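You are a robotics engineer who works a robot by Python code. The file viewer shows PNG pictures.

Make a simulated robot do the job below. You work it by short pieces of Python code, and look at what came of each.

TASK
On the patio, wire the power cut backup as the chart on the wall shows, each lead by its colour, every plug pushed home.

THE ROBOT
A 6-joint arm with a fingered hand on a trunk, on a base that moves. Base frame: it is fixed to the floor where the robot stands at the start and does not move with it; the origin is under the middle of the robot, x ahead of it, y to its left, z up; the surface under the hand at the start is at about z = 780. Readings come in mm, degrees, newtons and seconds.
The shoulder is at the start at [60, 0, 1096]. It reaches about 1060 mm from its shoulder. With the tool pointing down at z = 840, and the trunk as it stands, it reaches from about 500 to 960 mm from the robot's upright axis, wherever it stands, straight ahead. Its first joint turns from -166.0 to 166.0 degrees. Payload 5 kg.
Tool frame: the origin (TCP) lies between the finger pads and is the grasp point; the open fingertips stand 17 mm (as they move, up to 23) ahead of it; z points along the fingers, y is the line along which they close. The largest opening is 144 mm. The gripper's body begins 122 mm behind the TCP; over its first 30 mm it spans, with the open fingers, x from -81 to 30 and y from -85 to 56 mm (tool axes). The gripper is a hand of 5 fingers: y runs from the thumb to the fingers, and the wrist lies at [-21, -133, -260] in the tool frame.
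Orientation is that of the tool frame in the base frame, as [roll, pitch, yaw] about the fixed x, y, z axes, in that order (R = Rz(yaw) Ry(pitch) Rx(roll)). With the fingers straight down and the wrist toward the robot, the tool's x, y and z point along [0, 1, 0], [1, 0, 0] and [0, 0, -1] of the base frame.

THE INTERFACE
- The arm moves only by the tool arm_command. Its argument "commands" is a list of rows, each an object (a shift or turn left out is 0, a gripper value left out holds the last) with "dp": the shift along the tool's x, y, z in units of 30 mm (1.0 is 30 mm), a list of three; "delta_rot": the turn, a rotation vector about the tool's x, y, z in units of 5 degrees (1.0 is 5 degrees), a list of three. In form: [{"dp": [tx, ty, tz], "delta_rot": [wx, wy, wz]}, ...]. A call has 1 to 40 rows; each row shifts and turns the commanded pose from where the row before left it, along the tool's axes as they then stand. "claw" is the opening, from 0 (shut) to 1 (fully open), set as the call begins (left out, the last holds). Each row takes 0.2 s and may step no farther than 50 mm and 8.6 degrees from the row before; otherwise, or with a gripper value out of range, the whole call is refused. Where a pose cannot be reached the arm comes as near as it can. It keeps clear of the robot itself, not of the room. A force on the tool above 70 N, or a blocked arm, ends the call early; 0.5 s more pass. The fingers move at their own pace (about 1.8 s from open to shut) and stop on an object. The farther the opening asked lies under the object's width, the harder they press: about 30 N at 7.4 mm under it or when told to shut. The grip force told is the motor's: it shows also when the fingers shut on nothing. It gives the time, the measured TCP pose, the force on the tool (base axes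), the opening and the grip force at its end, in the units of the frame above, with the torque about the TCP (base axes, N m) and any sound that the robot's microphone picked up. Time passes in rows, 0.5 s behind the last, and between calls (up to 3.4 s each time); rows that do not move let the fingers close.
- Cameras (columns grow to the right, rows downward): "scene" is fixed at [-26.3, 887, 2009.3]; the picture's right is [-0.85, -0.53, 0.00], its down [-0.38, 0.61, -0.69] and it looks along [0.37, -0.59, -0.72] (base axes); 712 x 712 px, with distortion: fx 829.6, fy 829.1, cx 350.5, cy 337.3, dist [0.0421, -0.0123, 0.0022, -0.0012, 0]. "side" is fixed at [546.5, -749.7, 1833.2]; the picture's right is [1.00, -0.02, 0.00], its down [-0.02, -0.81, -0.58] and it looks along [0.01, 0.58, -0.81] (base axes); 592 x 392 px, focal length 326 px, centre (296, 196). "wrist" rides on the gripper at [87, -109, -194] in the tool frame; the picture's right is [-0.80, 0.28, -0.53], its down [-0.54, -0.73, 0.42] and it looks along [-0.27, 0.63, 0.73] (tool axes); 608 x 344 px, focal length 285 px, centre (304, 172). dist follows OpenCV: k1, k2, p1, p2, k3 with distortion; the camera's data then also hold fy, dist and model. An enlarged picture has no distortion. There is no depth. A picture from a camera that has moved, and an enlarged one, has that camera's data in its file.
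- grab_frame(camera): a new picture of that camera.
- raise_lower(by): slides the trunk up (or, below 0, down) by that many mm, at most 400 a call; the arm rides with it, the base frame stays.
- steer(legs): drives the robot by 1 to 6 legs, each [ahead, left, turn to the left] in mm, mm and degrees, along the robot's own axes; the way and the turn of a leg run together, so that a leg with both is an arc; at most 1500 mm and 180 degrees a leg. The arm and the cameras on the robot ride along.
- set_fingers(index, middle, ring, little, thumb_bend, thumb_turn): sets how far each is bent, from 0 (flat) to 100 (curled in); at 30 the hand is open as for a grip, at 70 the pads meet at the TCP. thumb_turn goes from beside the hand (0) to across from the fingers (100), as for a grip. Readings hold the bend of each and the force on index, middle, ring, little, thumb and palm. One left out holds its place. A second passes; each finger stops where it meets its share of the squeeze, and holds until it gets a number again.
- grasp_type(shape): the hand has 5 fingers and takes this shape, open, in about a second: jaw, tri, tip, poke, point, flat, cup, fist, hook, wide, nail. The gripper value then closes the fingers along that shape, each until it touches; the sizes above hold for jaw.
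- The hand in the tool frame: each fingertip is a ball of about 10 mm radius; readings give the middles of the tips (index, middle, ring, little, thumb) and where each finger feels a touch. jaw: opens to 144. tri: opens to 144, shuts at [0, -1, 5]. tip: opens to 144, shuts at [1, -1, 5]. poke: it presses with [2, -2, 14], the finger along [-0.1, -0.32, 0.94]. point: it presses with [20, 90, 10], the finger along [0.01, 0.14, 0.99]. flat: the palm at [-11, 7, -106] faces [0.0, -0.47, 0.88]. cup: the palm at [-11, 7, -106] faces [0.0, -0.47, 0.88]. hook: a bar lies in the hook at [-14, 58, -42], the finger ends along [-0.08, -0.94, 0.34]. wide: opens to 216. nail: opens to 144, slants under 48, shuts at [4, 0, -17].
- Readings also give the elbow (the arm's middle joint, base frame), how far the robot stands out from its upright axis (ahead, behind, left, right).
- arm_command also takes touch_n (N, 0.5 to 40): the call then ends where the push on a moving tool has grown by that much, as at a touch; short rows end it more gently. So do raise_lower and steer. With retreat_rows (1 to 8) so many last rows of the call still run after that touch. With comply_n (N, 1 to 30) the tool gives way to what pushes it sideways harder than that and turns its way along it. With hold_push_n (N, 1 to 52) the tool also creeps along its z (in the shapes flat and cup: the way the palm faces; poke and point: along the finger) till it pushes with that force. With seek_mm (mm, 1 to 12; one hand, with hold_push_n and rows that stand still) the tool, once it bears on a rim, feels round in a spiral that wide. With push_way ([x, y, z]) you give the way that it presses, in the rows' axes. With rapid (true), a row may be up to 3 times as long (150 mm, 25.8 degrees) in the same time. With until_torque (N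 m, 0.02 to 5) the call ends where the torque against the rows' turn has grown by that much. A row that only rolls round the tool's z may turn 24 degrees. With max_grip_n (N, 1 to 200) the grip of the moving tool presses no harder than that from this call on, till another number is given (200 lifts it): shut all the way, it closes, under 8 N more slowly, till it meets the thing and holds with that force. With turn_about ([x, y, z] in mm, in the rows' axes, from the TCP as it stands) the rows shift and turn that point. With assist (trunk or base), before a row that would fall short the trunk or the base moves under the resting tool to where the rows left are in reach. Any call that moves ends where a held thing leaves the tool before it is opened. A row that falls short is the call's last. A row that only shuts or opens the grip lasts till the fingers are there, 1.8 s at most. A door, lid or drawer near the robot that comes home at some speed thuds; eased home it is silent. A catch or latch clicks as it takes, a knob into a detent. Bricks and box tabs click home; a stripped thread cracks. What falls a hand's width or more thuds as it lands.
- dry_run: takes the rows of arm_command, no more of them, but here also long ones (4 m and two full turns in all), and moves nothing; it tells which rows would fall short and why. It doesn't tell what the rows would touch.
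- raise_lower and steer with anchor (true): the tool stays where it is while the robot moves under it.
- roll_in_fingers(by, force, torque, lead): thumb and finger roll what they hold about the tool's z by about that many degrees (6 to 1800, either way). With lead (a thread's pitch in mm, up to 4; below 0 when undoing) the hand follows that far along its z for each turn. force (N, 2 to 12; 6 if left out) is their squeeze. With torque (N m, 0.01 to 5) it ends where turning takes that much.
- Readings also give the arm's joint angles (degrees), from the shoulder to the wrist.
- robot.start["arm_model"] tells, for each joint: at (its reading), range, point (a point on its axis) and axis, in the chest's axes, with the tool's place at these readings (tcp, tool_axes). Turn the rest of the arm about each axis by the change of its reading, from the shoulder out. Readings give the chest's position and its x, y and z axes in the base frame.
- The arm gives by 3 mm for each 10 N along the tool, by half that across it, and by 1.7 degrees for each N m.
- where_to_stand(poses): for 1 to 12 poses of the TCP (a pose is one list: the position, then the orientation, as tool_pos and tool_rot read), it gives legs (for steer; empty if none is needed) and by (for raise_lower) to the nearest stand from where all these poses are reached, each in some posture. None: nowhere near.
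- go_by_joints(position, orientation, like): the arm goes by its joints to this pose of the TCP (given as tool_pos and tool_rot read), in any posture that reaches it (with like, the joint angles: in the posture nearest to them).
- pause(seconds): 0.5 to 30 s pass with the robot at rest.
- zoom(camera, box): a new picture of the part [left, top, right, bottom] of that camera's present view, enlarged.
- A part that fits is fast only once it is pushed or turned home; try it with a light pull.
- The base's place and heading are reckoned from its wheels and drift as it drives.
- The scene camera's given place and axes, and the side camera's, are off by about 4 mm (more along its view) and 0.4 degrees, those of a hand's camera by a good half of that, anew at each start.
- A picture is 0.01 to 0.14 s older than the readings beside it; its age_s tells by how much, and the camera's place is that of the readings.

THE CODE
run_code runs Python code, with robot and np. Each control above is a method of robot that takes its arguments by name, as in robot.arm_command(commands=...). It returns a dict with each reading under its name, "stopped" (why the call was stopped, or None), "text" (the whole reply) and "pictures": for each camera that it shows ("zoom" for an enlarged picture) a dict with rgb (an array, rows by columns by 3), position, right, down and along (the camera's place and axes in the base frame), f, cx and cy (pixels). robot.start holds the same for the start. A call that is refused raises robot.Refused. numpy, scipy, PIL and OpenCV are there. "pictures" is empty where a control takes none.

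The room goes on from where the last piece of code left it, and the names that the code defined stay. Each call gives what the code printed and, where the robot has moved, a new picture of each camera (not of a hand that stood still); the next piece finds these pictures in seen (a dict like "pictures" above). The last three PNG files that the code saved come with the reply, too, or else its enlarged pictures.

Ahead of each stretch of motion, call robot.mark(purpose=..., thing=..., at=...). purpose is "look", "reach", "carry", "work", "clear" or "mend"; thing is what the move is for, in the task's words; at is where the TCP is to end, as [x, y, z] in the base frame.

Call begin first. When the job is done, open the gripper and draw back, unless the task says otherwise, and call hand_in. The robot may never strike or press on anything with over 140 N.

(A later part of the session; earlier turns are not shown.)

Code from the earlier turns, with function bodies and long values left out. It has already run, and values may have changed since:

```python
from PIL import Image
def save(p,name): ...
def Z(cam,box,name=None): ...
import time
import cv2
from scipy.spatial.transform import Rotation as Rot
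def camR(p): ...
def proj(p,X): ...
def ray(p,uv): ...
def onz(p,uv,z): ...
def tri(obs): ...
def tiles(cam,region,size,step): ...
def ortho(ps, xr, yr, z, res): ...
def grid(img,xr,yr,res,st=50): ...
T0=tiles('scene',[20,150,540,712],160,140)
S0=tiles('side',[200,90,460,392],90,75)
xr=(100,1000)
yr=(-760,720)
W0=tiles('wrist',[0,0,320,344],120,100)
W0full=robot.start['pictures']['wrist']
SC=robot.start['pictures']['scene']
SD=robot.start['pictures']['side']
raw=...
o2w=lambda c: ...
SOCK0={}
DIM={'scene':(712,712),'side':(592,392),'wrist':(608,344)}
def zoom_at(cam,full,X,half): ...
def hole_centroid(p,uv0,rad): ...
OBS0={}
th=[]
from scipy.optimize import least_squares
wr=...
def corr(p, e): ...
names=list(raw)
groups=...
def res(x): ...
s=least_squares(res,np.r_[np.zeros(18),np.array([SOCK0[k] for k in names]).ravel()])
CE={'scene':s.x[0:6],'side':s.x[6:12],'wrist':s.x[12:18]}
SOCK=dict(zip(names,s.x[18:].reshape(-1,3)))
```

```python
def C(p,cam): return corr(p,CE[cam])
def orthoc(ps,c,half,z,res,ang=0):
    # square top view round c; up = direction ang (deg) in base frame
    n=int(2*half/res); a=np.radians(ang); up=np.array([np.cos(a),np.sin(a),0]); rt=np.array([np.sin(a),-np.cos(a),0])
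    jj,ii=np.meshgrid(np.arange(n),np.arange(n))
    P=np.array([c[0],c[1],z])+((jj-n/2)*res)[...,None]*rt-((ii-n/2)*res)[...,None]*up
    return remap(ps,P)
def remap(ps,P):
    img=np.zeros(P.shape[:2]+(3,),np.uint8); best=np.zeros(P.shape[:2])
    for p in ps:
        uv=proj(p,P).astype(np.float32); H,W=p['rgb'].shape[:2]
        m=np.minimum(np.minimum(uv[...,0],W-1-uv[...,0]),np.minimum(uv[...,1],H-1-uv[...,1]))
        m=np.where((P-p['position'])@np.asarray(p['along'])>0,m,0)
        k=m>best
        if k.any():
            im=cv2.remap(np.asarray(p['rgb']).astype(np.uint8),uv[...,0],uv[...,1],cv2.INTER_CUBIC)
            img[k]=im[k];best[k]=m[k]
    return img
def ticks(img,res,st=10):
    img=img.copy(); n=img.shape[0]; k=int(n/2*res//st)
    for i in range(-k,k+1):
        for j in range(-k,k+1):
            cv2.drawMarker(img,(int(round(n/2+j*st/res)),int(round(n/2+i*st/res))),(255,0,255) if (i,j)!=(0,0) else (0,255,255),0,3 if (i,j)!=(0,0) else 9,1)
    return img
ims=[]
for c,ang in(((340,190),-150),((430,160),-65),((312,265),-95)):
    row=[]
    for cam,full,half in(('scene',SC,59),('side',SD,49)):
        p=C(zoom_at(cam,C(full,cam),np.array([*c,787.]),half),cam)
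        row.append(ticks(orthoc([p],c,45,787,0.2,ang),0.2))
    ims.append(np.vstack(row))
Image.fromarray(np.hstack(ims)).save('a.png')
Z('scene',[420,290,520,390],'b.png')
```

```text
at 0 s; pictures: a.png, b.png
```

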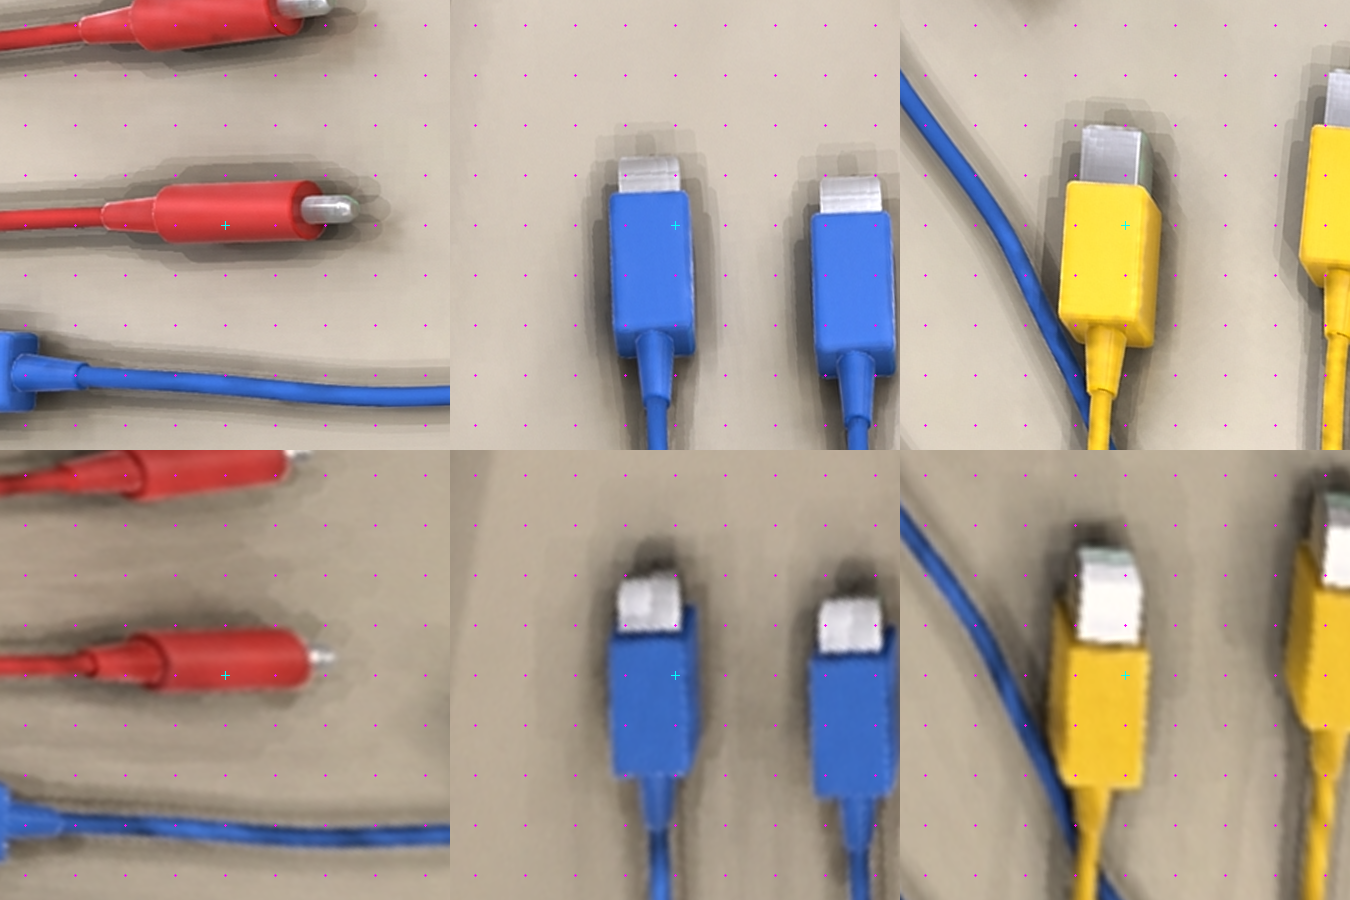

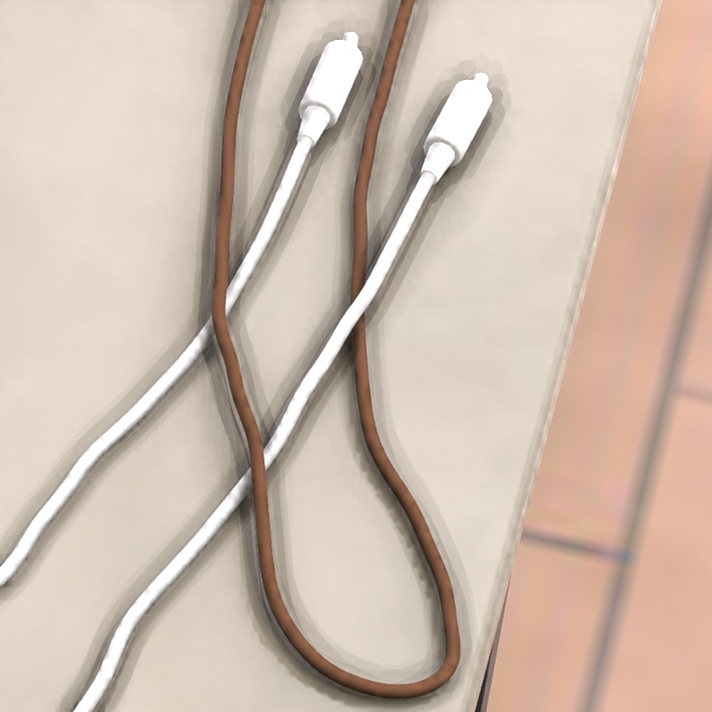

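```python
AM=robot.start['arm_model']; Q0=np.array(AM['at']); JR=np.array(AM['range']); JP=np.array(AM['point']); JA=np.array(AM['axis'])
ACT=[0,1,3,4,5,6]
JA[ACT]/=np.linalg.norm(JA[ACT],axis=1)[:,None]
def mkT(R,p):
    T=np.eye(4);T[:3,:3]=R;T[:3,3]=p;return T
def orth(R):
    u,s,vt=np.linalg.svd(R);return u@vt
TT0=mkT(orth(np.array(AM['tool_axes']).T),AM['tcp'])
def rotm(ax,a):
    K=np.array([[0,-ax[2],ax[1]],[ax[2],0,-ax[0]],[-ax[1],ax[0],0]]);return np.eye(3)+np.sin(a)*K+(1-np.cos(a))*K@K
def fk(q,full=False):
    T=np.eye(4);pts=[];axs=[]
    for i in ACT:
        pts.append(T[:3,:3]@JP[i]+T[:3,3]);axs.append(T[:3,:3]@JA[i])
        R=rotm(JA[i],np.radians(q[i]-Q0[i]));T=T@mkT(R,JP[i]-R@JP[i])
    T=T@TT0
    return (T,np.array(pts),np.array(axs)) if full else T
def ik(Tc,q0,it=40):
    q=np.array(q0,float)
    for _ in range(it):
        T,P,A=fk(q,True); e=np.r_[(Tc[:3,3]-T[:3,3])/300,Rot.from_matrix(Tc[:3,:3]@T[:3,:3].T).as_rotvec()]
        if np.linalg.norm(e)<1e-4: return q,True
        J=np.vstack([np.cross(A,T[:3,3]-P).T/300,A.T]); d=np.linalg.solve(J.T@J+1e-4*np.eye(6),J.T@e)
        d*=min(1,0.35/np.abs(d).max()); q[ACT]+=np.degrees(d)
    return q,False
def margin(q): return min(min(q[i]-JR[i,0],JR[i,1]-q[i]) for i in ACT)
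def poseT(r): return mkT(Rot.from_euler('xyz',r['tool_rot'],degrees=True).as_matrix(),r['tool_pos'])
def chestT(r): return mkT(orth(np.array(r['chest axes']).T),r['chest position'])
def eul(T): return Rot.from_matrix(T[:3,:3]).as_euler('xyz',degrees=True)
U=SOCK['USB2']-SOCK['12V'];U[2]=0;U/=np.linalg.norm(U);V=np.array([-U[1],U[0],0]);ZZ=np.array([0,0,1.])
print(U,V,np.degrees(np.arctan2(V[1],V[0])))
def hv(ang): return np.array([np.cos(np.radians(ang)),np.sin(np.radians(ang)),0])
def pickR(ang,case,al):
    # plug points along ang; case=+1: pin to the tool's +x side
    a=hv(ang);s,c=np.sin(np.radians(al)),np.cos(np.radians(al))
    z=s*a-c*ZZ; x=case*(c*a+s*ZZ); return np.array([x,np.cross(z,x),z]).T
def insR(ang,case,al):
    # fingers lean toward direction ang; plug points down
    h=hv(ang);s,c=np.sin(np.radians(al)),np.cos(np.radians(al))
    z=c*h-s*ZZ; x=case*(-c*ZZ-s*h); return np.array([x,np.cross(z,x),z]).T
L=robot.start
print(np.linalg.inv(chestT(L))@poseT(L)-TT0)
T=poseT(L)
r=robot.dry_run(commands=[{'dp':[0,0,3],'delta_rot':[0,9,0]}]);print(r['text']);print({k:v for k,v in r.items() if k!='text'})
r=robot.where_to_stand(poses=[[322,262,790,*eul(mkT(pickR(-95,-1,45),[0,0,0]))]]);print(r['text'])
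r=robot.where_to_stand(poses=[[322,262,790,*eul(mkT(pickR(-95,1,45),[0,0,0]))]]);print(r['text'])
```

```text
[ 0.25 -0.97  0.  ] [0.97 0.25 0.  ] 14.477742932554907
[[-0.    0.    0.    0.79]
 [ 0.    0.    0.   -0.19]
 [ 0.    0.   -0.    2.02]
 [ 0.    0.    0.    0.  ]]
every row is in reach
fingertips at the last pose, as now bent (base frame): [[565.0, -415.0, 1036.0], [566.0, -432.0, 1018.0], [567.0, -452.0, 1006.0], [564.0, -486.0, 1008.0], [401.0, -422.0, 1031.0]]
{'stopped': None, 'every row is in reach': '', 'fingertips at the last pose, as now bent (base frame)': [[565.0, -415.0, 1036.0], [566.0, -432.0, 1018.0], [567.0, -452.0, 1006.0], [564.0, -486.0, 1008.0], [401.0, -422.0, 1031.0]], 'pictures': {}}
legs: []
by: 0.0
legs: []
by: -100.0
at 0 s; pictures: scene, wrist, side
```

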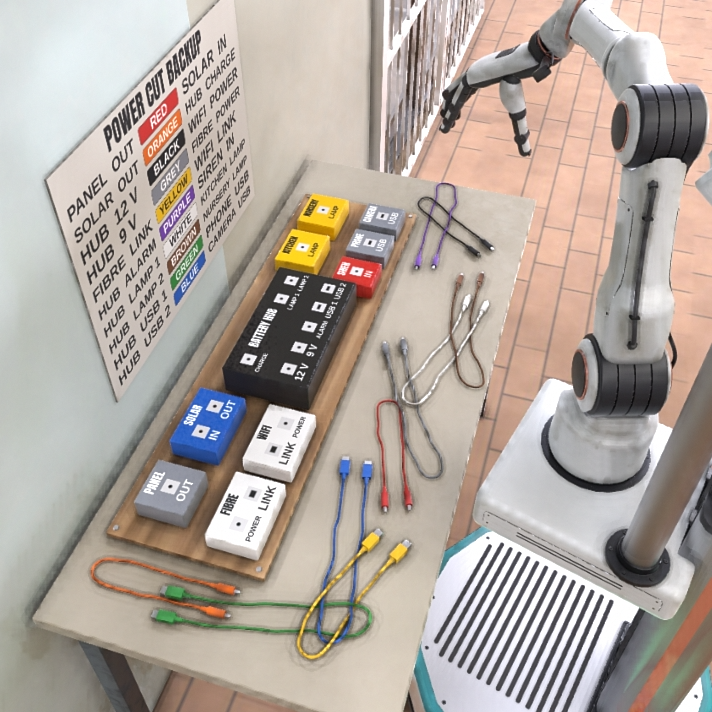

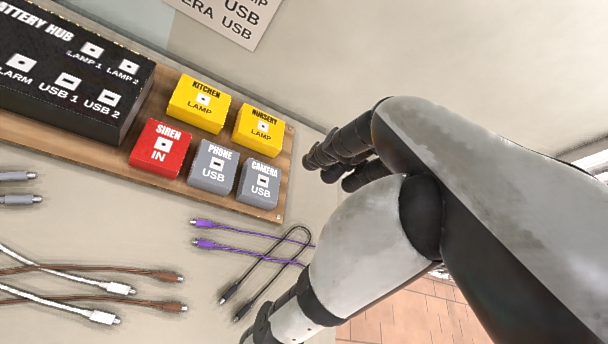

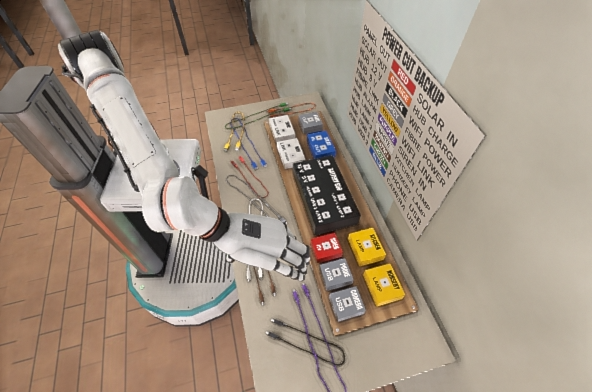

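```python
za=Z('scene',[425,0,605,180],'a.png'); zb=Z('side',[170,180,335,290],'b.png'); zc=Z('side',[0,20,330,330],'c.png')
```

```text
at 0 s; pictures: a.png, b.png, c.png
```

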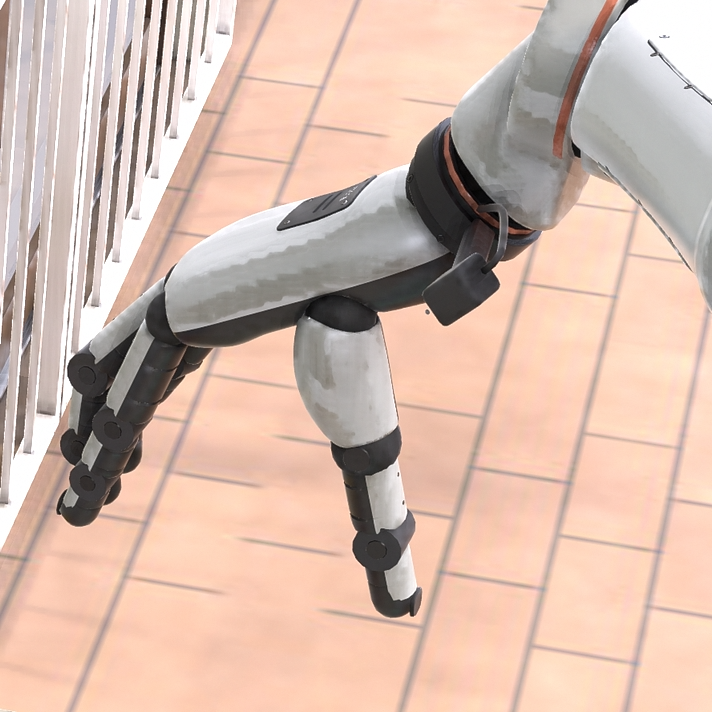

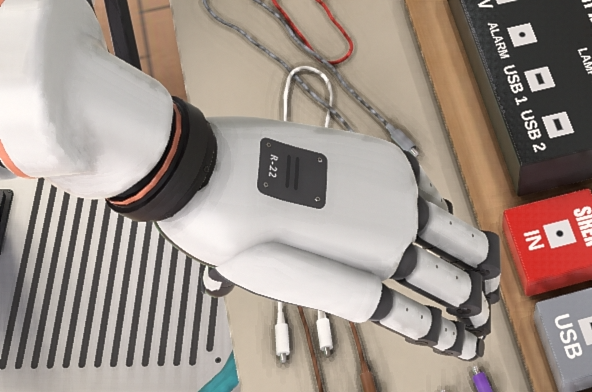

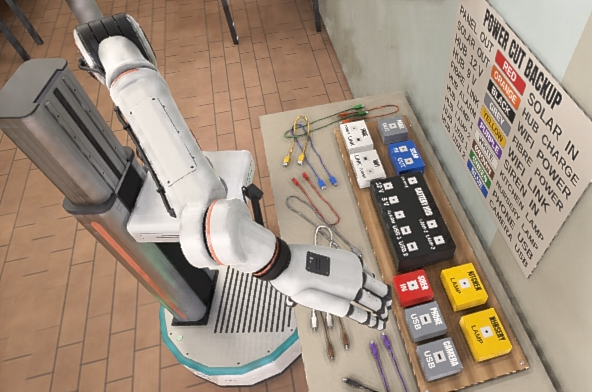

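```python
robot.mark(purpose='reach',thing='first plug (fingertip pinch shape)',at=[484.7,-425.7,1124.1])
L=robot.grasp_type(shape='tip'); print(L['text'])
za=Z('scene',[425,0,605,180],'a.png'); zb=Z('side',[170,180,335,290],'b.png')
```

```text
t: 0.9
tool_pos: [483.5, -425.4, 1123.8]
tool_rot: [-180.0, 0.0, 89.9]
force: [-0.1, 0.0, 0.8]
ft_torque: [-0.01, 0.01, -0.02]
finger_gap: 139.8
grasp_force: 0.1
shape: tip
bend: [32.0, 90.0, 94.0, 93.0, 31.0, 97.0]
finger forces: [0.0, 0.0, 0.0, 0.0, 0.1, 0.0]
fingertips: [[0.9, 75.8, 6.2], [-12.7, -4.1, -60.1], [-37.0, -11.2, -75.5], [-52.0, -12.8, -80.8], [0.3, -83.7, 2.6]]
joint angles: [56.9, 13.8, 0.0, 88.2, 15.4, 71.4, -89.4]
elbow: [126.7, -101.6, 1430.7]
trunk travel left (down, up): [-505.0, 85.0]
robot x, y, heading: [-1.2, -2.7, 0.3]
stands out: [574.0, 319.0, 319.0, 514.0]
chest position: [0.3, -1.4, 1097.4]
chest axes: [[1.0, 0.0, -0.0002], [0.0, 1.0, 0.0004], [0.0002, -0.0004, 1.0]]
at 1 s; pictures: scene, wrist, side, a.png, b.png
```

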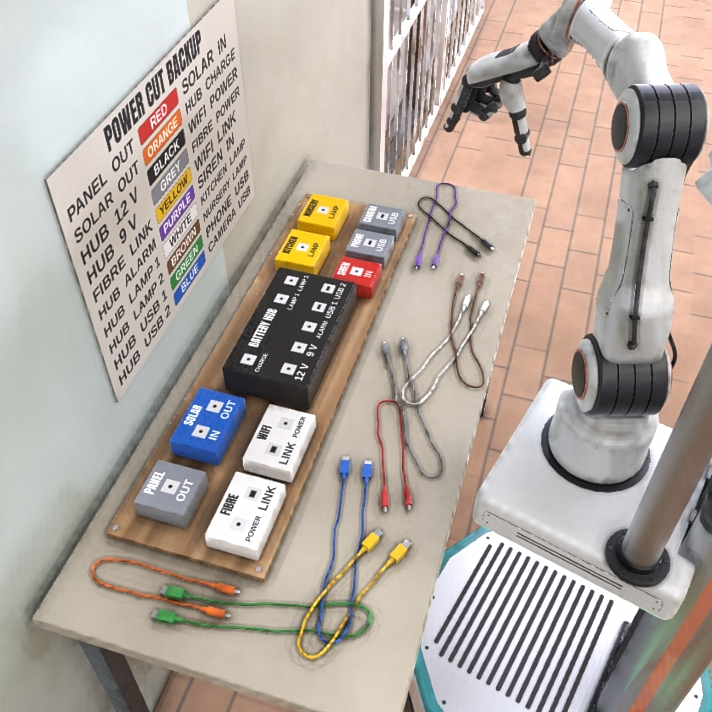

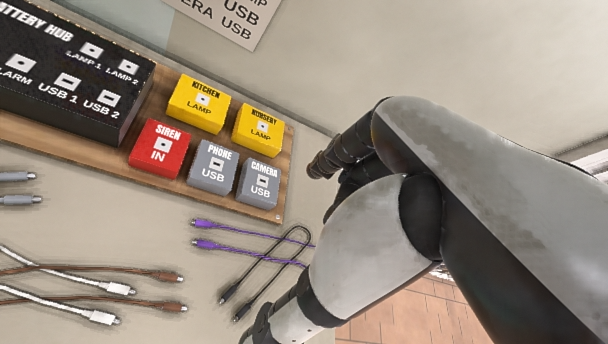

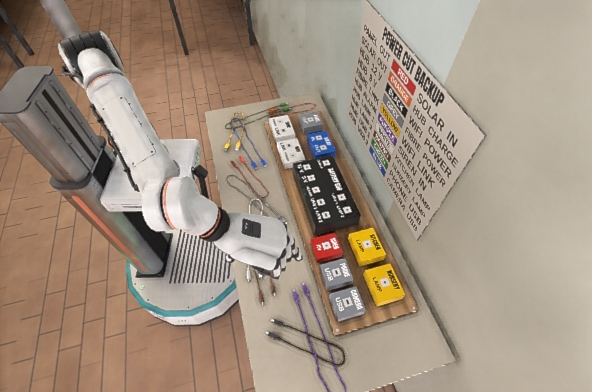

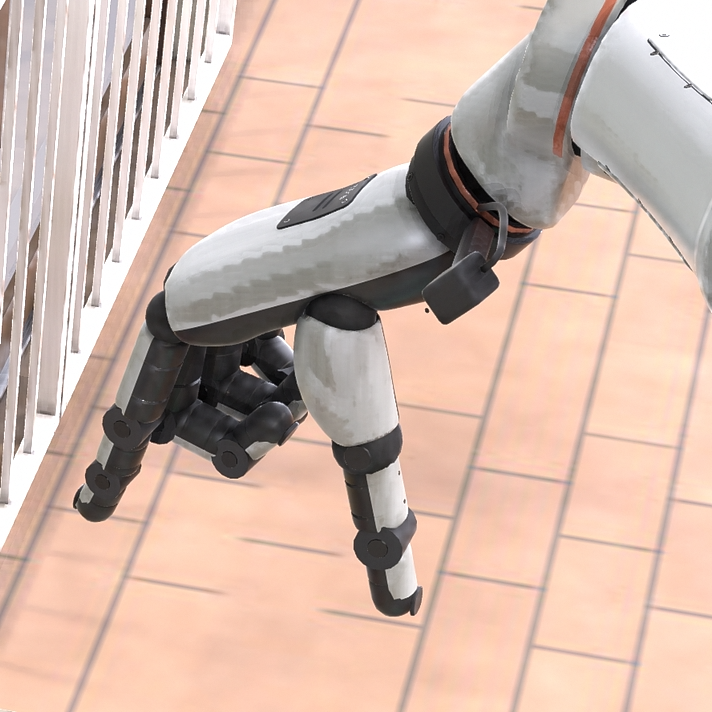

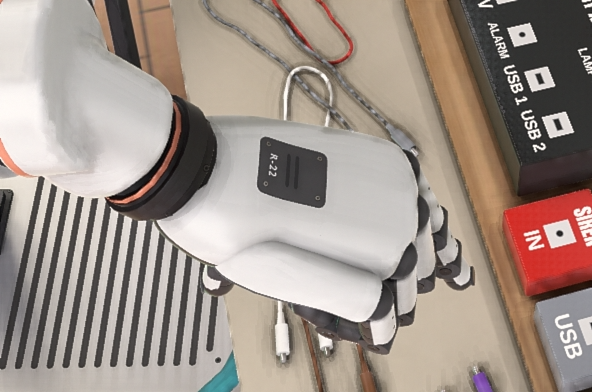

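```python
T=poseT(L);Ti=np.linalg.inv(T)
def totool(X,Ti): return Ti[:3,:3]@X+Ti[:3,3]
def onx(p,uv,x,T):
    o,d=ray(p,uv);Ti=np.linalg.inv(T);o=totool(o,Ti);d=Ti[:3,:3]@d;return o+d*(x-o[0])/d[0]
pa=C(za,'scene');pb=C(zb,'side')
for n,uv,x in[('midDIP',(231,461),-2),('midPIP',(165,425),-3),('iPIP',(120,428),20),('iDIP',(100,483),16),('iMCP',(160,315),20),('tIP',(376,549),13),('tMCP',(365,458),5),('tCMC',(343,315),10),('itip',(95,503),1),('ttip',(392,598),0),('cam',(460,288),90)]:
    print(n,onx(pa,uv,x,T))
# hand model: spheres chains (tool frame)
def chain(pts,rs,st=8):
    out=[]
    for (a,b),(ra,rb) in zip(zip(pts[:-1],pts[1:]),zip(rs[:-1],rs[1:])):
        a=np.array(a,float);b=np.array(b,float);n=max(1,int(np.linalg.norm(b-a)/st))
        for t in np.linspace(0,1,n+1): out.append([*(a+(b-a)*t),ra+(rb-ra)*t])
    return out
def drawsph(p,T,S):
    im=np.asarray(p['rgb']).astype(np.uint8).copy()
    for s in S:
        X=T[:3,:3]@s[:3]+T[:3,3];uv=proj(p,X);r=s[3]*p['f']/((X-p['position'])@p['along'])
        cv2.circle(im,(int(uv[0]),int(uv[1])),int(r),(0,255,0),1)
    return im
ft=np.array(L['fingertips'])
S=np.array([[*f,10] for f in ft])
Image.fromarray(drawsph(pa,T,S)).save('a.png');Image.fromarray(drawsph(pb,T,S)).save('b.png')
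```

```text
midDIP [ -2.    11.85 -35.37]
midPIP [ -3.    48.35 -42.64]
iPIP [ 20.    61.42 -48.48]
iDIP [ 16.    70.79 -13.42]
iMCP [  20.     47.16 -111.62]
tIP [ 13.   -72.08 -23.55]
tMCP [  5.   -56.7  -62.76]
tCMC [  10.    -37.32 -131.84]
itip [ 1.   79.21  8.46]
ttip [  0.   -79.6    8.04]
cam [  90.   -115.1  -204.42]
at 1 s; pictures: a.png, b.png
```

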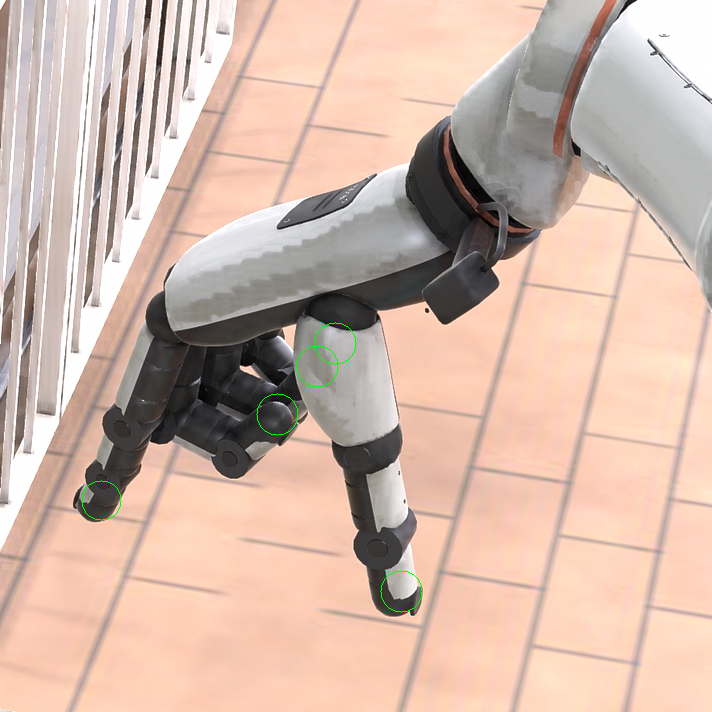

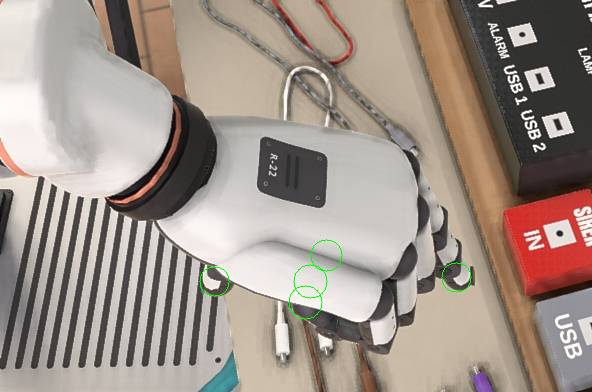

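```python
PL0={'or1':(472,461,-165),'or2':(461,499,-162),'gr1':(540,511,12),'gr2':(526,548,15),'ye1':(324,267,-95),'ye2':(275,260,-97),'bl1':(440,166,-68),'bl2':(402,151,-68),
're1':(345,188,122),'re2':(311,164,125),'gy1':(524,-119,-52),'gy2':(499,-147,-52),'wh1':(448,-333,-83),'wh2':(409,-337,-86),'br1':(492,-385,-75),'br2':(454,-413,-76),
'pu1':(598,-386,108),'pu2':(567,-410,105),'bk1':(512,-490,160),'bk2':(497,-528,160)}
T0c=[C(p,'scene') for p in T0]
ims=[]
for k,(x,y,a) in PL0.items():
    c=onz(C(SC,'scene'),proj(SC,[x,y,782]),786); PL0[k]=(c[0],c[1],a)
    im=ticks(orthoc(T0c,c,35,786,0.25,a),0.25); cv2.putText(im,k,(4,16),0,0.6,(255,0,0),2); ims.append(im)
Image.fromarray(np.vstack([np.hstack(ims[i:i+5]) for i in range(0,20,5)])).save('a.png')
```

```text
at 1 s; pictures: a.png
```

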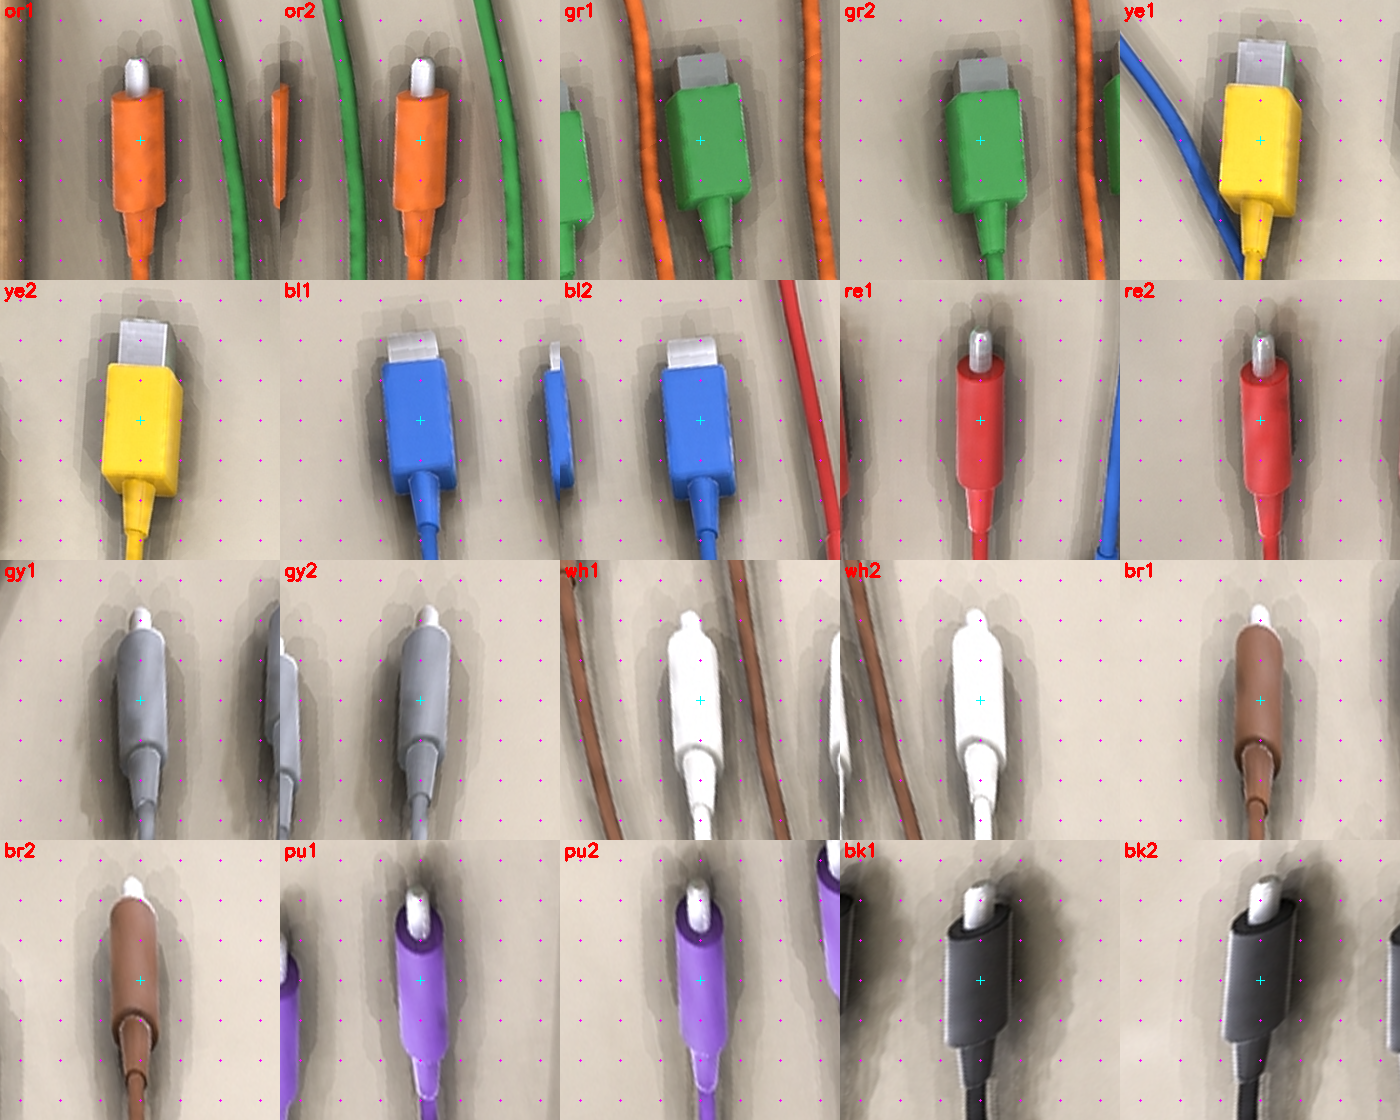

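```python
from scipy.spatial import ConvexHull
from scipy.ndimage import map_coordinates, gaussian_filter
DIMS={'bar':dict(w=11.5,t=11.5,L=28,nw=5.5,nt=5.5,nL=9.5),'usb':dict(w=16,t=8,L=28,nw=12,nt=4.5,nL=10),'net':dict(w=16,t=13,L=28,nw=11.7,nt=8,nL=12)}
KIND={'or':'bar','gr':'usb','ye':'net','bl':'usb','re':'bar','gy':'bar','wh':'bar','br':'bar','pu':'bar','bk':'bar'}
_th=np.linspace(0,2*np.pi,32,endpoint=False)
def ring(r,z): return np.c_[r*np.cos(_th),r*np.sin(_th),np.full(32,z)]
def rect(w,t,z): return np.array([[sx*w/2,sy*t/2,z] for sx in(-1,1) for sy in(-1,1)])
def parts(kind,d=None):
    d=d or DIMS[kind];h=d['L']/2
    if kind=='bar':
        return [np.vstack([ring(d['w']/2,-h),ring(d['w']/2,h)]),np.vstack([ring(d['nw']/2,h),ring(d['nw']/2,h+d['nL']-1.5),ring(d['nw']/2-1,h+d['nL'])]),np.vstack([ring(3.6,-h),ring(2.7,-h-12)])]
    return [np.vstack([rect(d['w'],d['t'],-h),rect(d['w'],d['t'],h)]),np.vstack([rect(d['nw'],d['nt'],h),rect(d['nw'],d['nt'],h+d['nL'])]),np.vstack([ring(3.6,-h),ring(2.7,-h-12)])]
def app(T,P): return np.asarray(P)@T[:3,:3].T+T[:3,3]
_eqc={}
def eqs(kind):
    key=(kind,tuple(DIMS[kind].values()))
    if key not in _eqc: _eqc[key]=[np.unique(np.round(ConvexHull(v).equations,4),axis=0) for v in parts(kind)]
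    return _eqc[key]
def rayhit(E,P,o):
    # does the segment from P to o cross the convex solid E
    D=o-P; num=-(P@E[:,:3].T+E[:,3]); den=D@E[:,:3].T
    with np.errstate(divide='ignore',invalid='ignore'): t=num/den
    lo=np.max(np.where(den<0,t,-1e9),1); hi=np.min(np.where(den>0,t,1e9),1)
    return lo,hi
def samples(p,Tp,kind,occ=None,use=(0,1,2),step=0.8,zmin=None):
    vs=parts(kind);out=[];o=app(np.linalg.inv(Tp),p['position']);sc=p['f']/np.linalg.norm(o);E=eqs(kind)
    for k in use:
        v=vs[k];uv=proj(p,app(Tp,v));hl=ConvexHull(uv).vertices;cen=uv.mean(0)
        seg=np.linalg.norm(uv[np.roll(hl,-1)]-uv[hl],axis=1);cum=np.r_[0,np.cumsum(seg)]
        s=np.arange(step*sc/2,cum[-1],step*sc);j=np.searchsorted(cum,s)-1;w=(s-cum[j])/seg[j]
        a=hl[j];b=np.roll(hl,-1)[j];P=v[a]*(1-w[:,None])+v[b]*w[:,None]
        tg=(uv[b]-uv[a])/seg[j][:,None];n=np.c_[tg[:,1],-tg[:,0]];n*=np.sign(((uv[a]-cen)*n).sum(1))[:,None]
        ok=np.ones(len(P),bool)
        for k2 in range(3):
            if k2==k: continue
            lo,hi=rayhit(E[k2],P,o)
            if 1 in(k,k2) and 0 in(k,k2): ok&=~((lo<hi+1e-4)&(hi>-1e-4))
            else: ok&=~(lo<hi+1e-4)
        if k==2: ok&=P[:,2]>v[:,2].min()+1
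        Pw=app(Tp,P)
        if zmin is not None: ok&=Pw[:,2]>zmin
        if occ is not None:
            D=p['position']-Pw;D/=np.linalg.norm(D,axis=1)[:,None];rel=occ[None,:,:3]-Pw[:,None];t=(rel*D[:,None]).sum(-1)
            dd=np.linalg.norm(rel-np.clip(t,0,None)[...,None]*D[:,None],axis=-1);ok&=~((dd<occ[None,:,3]+0.7).any(1))
        for i in np.where(ok)[0]: out.append((k,a[i],b[i],w[i],n[i,0],n[i,1]))
    return np.array(out).reshape(-1,6),sc
def spts(S,vs):
    off=np.cumsum([0]+[len(v) for v in vs]);v=np.vstack(vs);k=S[:,0].astype(int)
    return v[off[k]+S[:,1].astype(int)]*(1-S[:,3:4])+v[off[k]+S[:,2].astype(int)]*S[:,3:4]
def edges(p,uv,n,R):
    if '_g' not in p: p['_g']=gaussian_filter(np.asarray(p['rgb']).astype(np.float32),(0.8,0.8,0))
    g=p['_g'];s=np.arange(-R-1,R+1.01,0.25);xy=uv[:,None]+s[None,:,None]*n[:,None];tg=np.c_[-n[:,1],n[:,0]]
    pr=sum(np.stack([map_coordinates(g[...,c],[xy[...,1]+o*tg[:,1:2],xy[...,0]+o*tg[:,0:1]],order=1,mode='nearest') for c in range(3)],-1) for o in(-1,0,1))/3
    d=(pr[:,8:]-pr[:,:-8])/2;m=d.mean(-1,keepdims=True);gm=np.sqrt((m[...,0]**2)*1.0+3*((d-m)**2).sum(-1));s=s[4:-4]
    sc=gm*np.exp(-s**2/(2*(R*0.9)**2));j=sc.argmax(1);H,W=g.shape[:2]
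    ins=(uv[:,0]>R)&(uv[:,0]<W-R)&(uv[:,1]>R)&(uv[:,1]<H-R)
    return s[j],np.clip(gm[np.arange(len(j)),j]/8,0,1)*ins*((j>0)&(j<len(s)-1))
def fitplug(ps,mk,x0,kind,prior=None,occ=None,Rs=(2.5,2,1.5,1,0.8,0.6),use=(0,1,2),dimkeys=(),zmin=None,shift=None):
    # mk(x) -> plug pose; shift: per picture sigma (mm) of a free image shift
    x=np.r_[x0,[DIMS[kind][k] for k in dimkeys],np.zeros(2*len(ps))];n0=len(x0);n1=n0+len(dimkeys)
    shift=shift or [0.01]*len(ps);sh=np.repeat(shift,2)
    def vv(x): return parts(kind,{**DIMS[kind],**dict(zip(dimkeys,x[n0:n1]))})
    for R in Rs:
        data=[]
        for i,p in enumerate(ps):
            S,sc=samples(p,mk(x[:n0]),kind,occ,use,zmin=zmin)
            if len(S)<3: continue
            uv=proj(p,app(mk(x[:n0]),spts(S,vv(x))))+sc*x[n1+2*i:n1+2*i+2];d,w=edges(p,uv,S[:,4:6],max(R*sc,2));data.append((i,p,S,sc,uv+d[:,None]*S[:,4:6],w))
        def f(x):
            T=mk(x[:n0]);v=vv(x);r=[(((proj(p,app(T,spts(S,v)))+sc*x[n1+2*i:n1+2*i+2]-tg)*S[:,4:6]).sum(1))/sc*w/max(0.25*R,0.6/sc) for i,p,S,sc,tg,w in data]
            r=np.concatenate(r+[np.zeros(1)]);r=np.sign(r)*np.sqrt(np.log1p(r*r))
            return np.r_[r,prior(x[:n0]) if prior else [],2*x[n1:]/sh]
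        x=least_squares(f,x,x_scale=1.0,diff_step=None,max_nfev=15).x
    T=mk(x[:n0]);q=[]
    for i,p,S,sc,tg,w in data:
        e=np.abs(((proj(p,app(T,spts(S,vv(x))))+sc*x[n1+2*i:n1+2*i+2]-tg)*S[:,4:6]).sum(1))/sc;q.append((len(S),round(float(np.mean((e<max(0.3,0.8/sc))&(w>0.3))),2)))
    return x[:n1],T,q,x[n1:].reshape(-1,2)
def overlay(p,Tp,kind,half=32,size=400,occ=None,cen=None,sh=(0,0),marks=()):
    c=proj(p,Tp[:3,3] if cen is None else cen);sc=p['f']/np.linalg.norm(p['position']-Tp[:3,3]);k=size/(2*half*sc)
    M=np.array([[k,0,size/2-k*c[0]],[0,k,size/2-k*c[1]]]);im=cv2.warpAffine(np.asarray(p['rgb']).astype(np.uint8),M,(size,size),flags=cv2.INTER_CUBIC)
    S,_=samples(p,Tp,kind,occ,step=1.2)
    if len(S):
        for uv in proj(p,app(Tp,spts(S,parts(kind))))+sc*np.array(sh):
            q=M@np.r_[uv,1];cv2.circle(im,(int(round(q[0]*8)),int(round(q[1]*8))),8,(0,255,255) if kind else 0,-1,cv2.LINE_AA,3)
    for X in marks:
        q=M@np.r_[proj(p,X),1];cv2.drawMarker(im,(int(round(q[0])),int(round(q[1]))),(255,0,255),0,9,1)
    return im
def lying(x):
    # x,y,z,heading,pitch(up),roll
    a=hv(x[3]);R=np.array([np.cross(ZZ,a),ZZ,a]).T@Rot.from_euler('xz',[-x[4],x[5]],degrees=True).as_matrix();return mkT(R,x[:3])
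def views(X,cams=('scene','side')):
    out=[]
    for cam in cams:
        if cam=='scene': out.append(C(zoom_at(cam,C(SC,cam),X,59),cam))
        if cam=='side': out.append(C(zoom_at(cam,C(SD,cam),X,49),cam))
    return out
ims=[];t0=time.time()
for k in['re1','re2','bl1','bl2','ye1','ye2']:
    kind=KIND[k[:2]];x,y,a=PL0[k];z=780+DIMS[kind]['t']/2;ps=views(np.array([x,y,z]))
    dk=('w','L','nw','nL') if kind=='bar' else ('w','t','L','nw','nt','nL')
    xx,Tp,q,sh=fitplug(ps,lying,[x,y,z,a,0,0],kind,prior=lambda v:[v[5]/0.3,v[4]/1],dimkeys=dk)
    print(k,xx,q);ims.append(np.vstack([overlay(p,Tp,kind,size=260) for p in ps]))
print(time.time()-t0)
Image.fromarray(np.hstack(ims)).save('a.png')
```

```text
re1 [337.   189.7  784.36 121.84  -2.39   0.    11.73  26.69   5.59   6.98] [(128, 0.98), (115, 0.9)]
re2 [305.05 165.78 784.42 127.35  -0.95  -0.04  11.76  26.69   5.46   7.75] [(128, 0.97), (120, 0.97)]
bl1 [431.58 168.49 783.1  -63.26   1.42  -0.16  15.68   7.38  27.45  12.03   3.09   8.35] [(154, 1.0), (134, 0.96)]
bl2 [393.21 155.22 783.24 -63.24   1.28  -0.19  15.75   7.24  27.52  12.03   3.1    8.38] [(154, 1.0), (137, 0.98)]
ye1 [316.69 270.9  783.62 -98.82   1.95  -0.22  15.2   11.42  27.08  10.59   8.38  11.96] [(180, 0.93), (141, 0.91)]
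ye2 [ 267.48  263.98  783.37 -100.56    0.46   -0.26   15.16   11.54   27.06   11.78    7.02   11.73] [(179, 0.95), (144, 0.94)]
23.82832407951355
at 1 s; pictures: a.png
```

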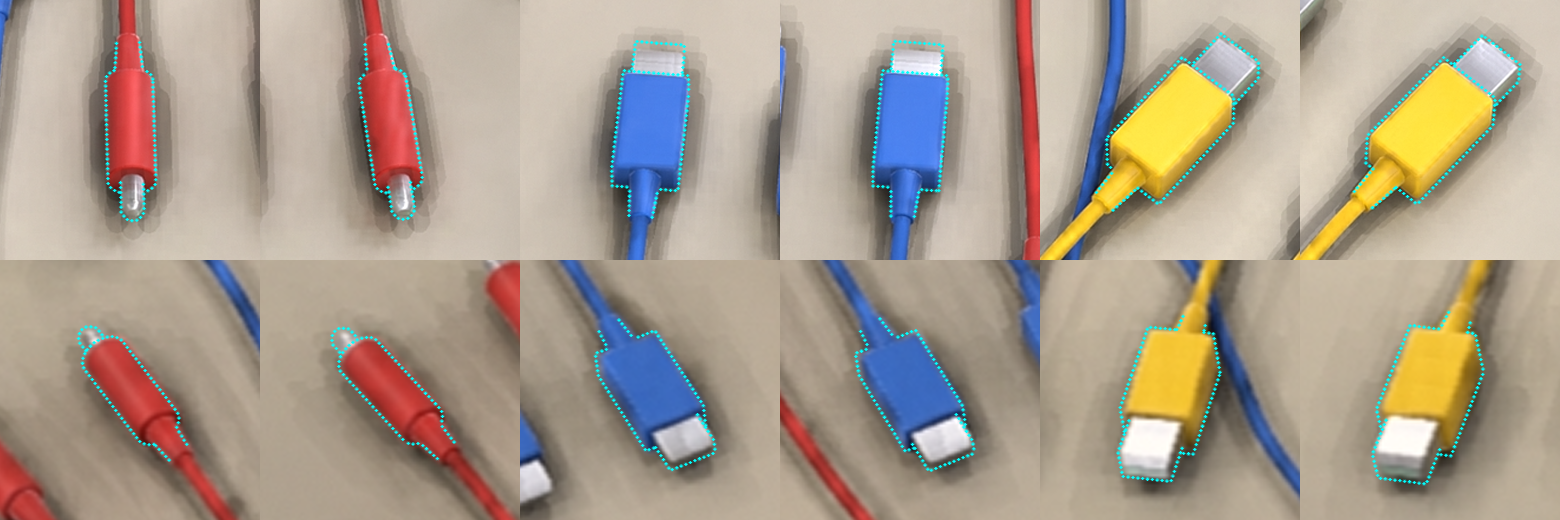

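```python
DIMS={'bar':dict(w=11.8,t=11.8,L=27.4,nw=5.5,nt=5.5,nL=9.0),'usb':dict(w=15.8,t=7.6,L=27.6,nw=12,nt=4.2,nL=9),'net':dict(w=15.5,t=11.8,L=27.4,nw=11.6,nt=7.8,nL=12)}
SCc=C(SC,'scene');SDc=C(SD,'side')
def uvw(X): X=np.asarray(X,float);return np.stack([X@U,X@V,X[...,2]],-1)
def xyz(u,v,z): return u*U+v*V+z*ZZ
tops={'PANEL':(830,[(297,294),(391,270),(413,358),(319,381)]),'SOLAR':(830,[(432,259),(562,226),(585,312),(453,346)]),'HUB':(855,[(625,227),(930,149),(975,321),(670,400)]),
'FIBRE':(825,[(315,436),(445,404),(467,490),(336,523)]),'WIFI':(825,[(470,396),(600,363),(621,449),(491,482)]),'SIREN':(825,[(953,268),(1037,248),(1058,335),(975,356)]),
'PHONE':(825,[(1054,242),(1137,222),(1159,308),(1076,329)]),'CAMERA':(825,[(1154,217),(1238,196),(1259,282),(1176,303)]),'KITCHEN':(830,[(947,123),(1056,95),(1078,181),(969,209)]),
'NURSERY':(830,[(1088,86),(1197,58),(1219,144),(1110,172)]),'BOARD':(791,[(232,294),(1186,44),(1258,316),(303,565)]),'TABLE':(780,[(62,308),(1463,533)])}
BOX={}
for k,(z,cs) in tops.items():
    P=uvw([onz(SCc,proj(SC,o2w(c)),z) for c in cs]);BOX[k]=np.array([[P[:,0].min(),P[:,1].min(),740],[P[:,0].max(),P[:,1].max(),z]]);print(k,BOX[k].ravel())
for k in names: print(k,uvw(SOCK[k]),end='; ')
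print()
# wall: chart corners
for a,b in(((46,177),(485,139)),((117,400),(345,111)),((231,0),(366,1)),((254,216),(419,240))):
    pass
for a,b in(((46,177),(365,0)),((117,400),(345,112)),((254,216),(419,240))):
    X,e=tri([(SCc,a),(SDc,b)]);print(uvw(X),e)
PLUG={}
for k,(x,y,a) in PL0.items():
    kind=KIND[k[:2]];z=779+DIMS[kind]['t']/2;ps=views(np.array([x,y,z]),('scene',))
    xx,Tp,q,sh=fitplug(ps,lambda v:lying([v[0],v[1],z,v[2],0,0]),[x,y,a],kind,Rs=(2.5,1.5,0.8));PLUG[k]=np.array([xx[0],xx[1],z,xx[2]]);print(k,PLUG[k],uvw(PLUG[k][:3]),q)
```

```text
PANEL [-259.33  671.37  740.   -165.6   758.92  830.  ]
SOLAR [-126.54  672.22  740.      4.14  758.57  830.  ]
HUB [ 41.9  561.09 740.   337.51 729.68 855.  ]
FIBRE [-275.54  537.27  740.   -144.99  624.68  825.  ]
WIFI [-121.16  537.87  740.      9.37  624.09  825.  ]
SIREN [360.34 537.38 740.   444.38 625.41 825.  ]
PHONE [460.97 537.88 740.   543.84 624.97 825.  ]
CAMERA [560.43 537.69 740.   644.22 623.85 825.  ]
KITCHEN [385.24 673.88 740.   493.56 759.5  830.  ]
NURSERY [524.96 673.92 740.   633.27 759.54 830.  ]
BOARD [-300.75  515.28  740.    676.77  794.    791.  ]
TABLE [-463.56  256.46  740.    834.05  828.99  780.  ]
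PANEL [-209.42  716.29  829.72]; SOL_IN [-89.45 716.25 829.84]; SOL_OUT [-29.46 716.28 829.84]; CHARGE [ 75.54 691.34 855.09]; 12V [ 75.72 611.34 855.09]; 9V [132.65 611.3  855.09]; ALARM [190.53 611.26 855.09]; USB1 [248.59 611.31 855.09]; USB2 [305.58 611.34 855.09]; LAMP1 [248.41 691.36 855.08]; LAMP2 [305.42 691.37 855.08]; F_POW [-239.21  581.13  824.79]; F_LINK [-179.19  581.14  824.79]; W_LINK [-84.25 581.24 825.  ]; W_POW [-24.15 581.27 825.  ]; SIREN [405.53 581.37 825.15]; PHONE [505.45 581.43 825.16]; CAMERA [605.36 581.56 825.16]; KITCHEN [440.31 716.49 829.9 ]; NURSERY [580.23 716.6  829.9 ]; 
[-118.61  845.9  1359.88] [3.205495995913012, 3.2054959959127625]
[-125.83  840.9   912.47] [1.574888808827722, 1.5748888088277326]
[487.78 861.62 856.35] [15.10070108191188, 15.10070108191207]
or1 [ 466.5   461.76  784.9  -163.95] [-330.47  567.13  784.9 ] [(140, 0.91)]
or2 [ 455.48  500.26  784.9  -163.96] [-370.5   566.08  784.9 ] [(141, 0.87)]
gr1 [530.79 511.05 782.8   10.41] [-362.12  641.7   782.8 ] [(172, 0.35)]
gr2 [516.4  546.09 782.8   13.11] [-399.65  636.53  782.8 ] [(177, 0.5)]
ye1 [316.26 271.68 784.9  -98.57] [-183.99  374.14  784.9 ] [(175, 0.89)]
ye2 [ 267.1   264.88  784.9  -100.44] [-189.69  324.84  784.9 ] [(174, 0.83)]
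bl1 [431.58 168.43 782.8  -63.13] [-55.18 459.98 782.8 ] [(149, 0.9)]
bl2 [393.25 155.05 782.8  -63.13] [-51.81 419.53 782.8 ] [(150, 0.89)]
re1 [336.74 190.09 784.9  121.73] [-99.87 373.57 784.9 ] [(125, 0.98)]
re2 [304.74 166.21 784.9  127.19] [-84.75 336.62 784.9 ] [(126, 0.99)]
gy1 [ 512.81 -115.41  784.9   -50.52] [239.95 467.67 784.9 ] [(108, 0.94)]
gy2 [ 487.71 -143.82  784.9   -54.5 ] [261.18 436.27 784.9 ] [(108, 0.96)]
wh1 [ 438.21 -326.66  784.9   -79.68] [425.84 342.62 784.9 ] [(103, 0.9)]
wh2 [ 398.65 -331.3   784.9   -83.95] [420.45 303.16 784.9 ] [(107, 0.9)]
br1 [ 481.02 -379.31  784.9   -75.86] [487.52 370.91 784.9 ] [(102, 0.97)]
br2 [ 444.51 -408.56  784.9   -75.03] [506.72 328.26 784.9 ] [(101, 0.99)]
pu1 [ 586.89 -382.42  784.9   110.88] [517.   472.65 784.9 ] [(102, 0.98)]
pu2 [ 555.37 -404.41  784.9   107.33] [530.41 436.63 784.9 ] [(102, 0.99)]
bk1 [ 499.06 -484.88  784.9   159.6 ] [594.25 361.99 784.9 ] [(125, 0.88)]
bk2 [ 482.99 -522.1   784.9   155.79] [626.27 337.13 784.9 ] [(125, 0.87)]
at 1 s; pictures: 164_zoom.png, 165_zoom.png, 166_zoom.png
```

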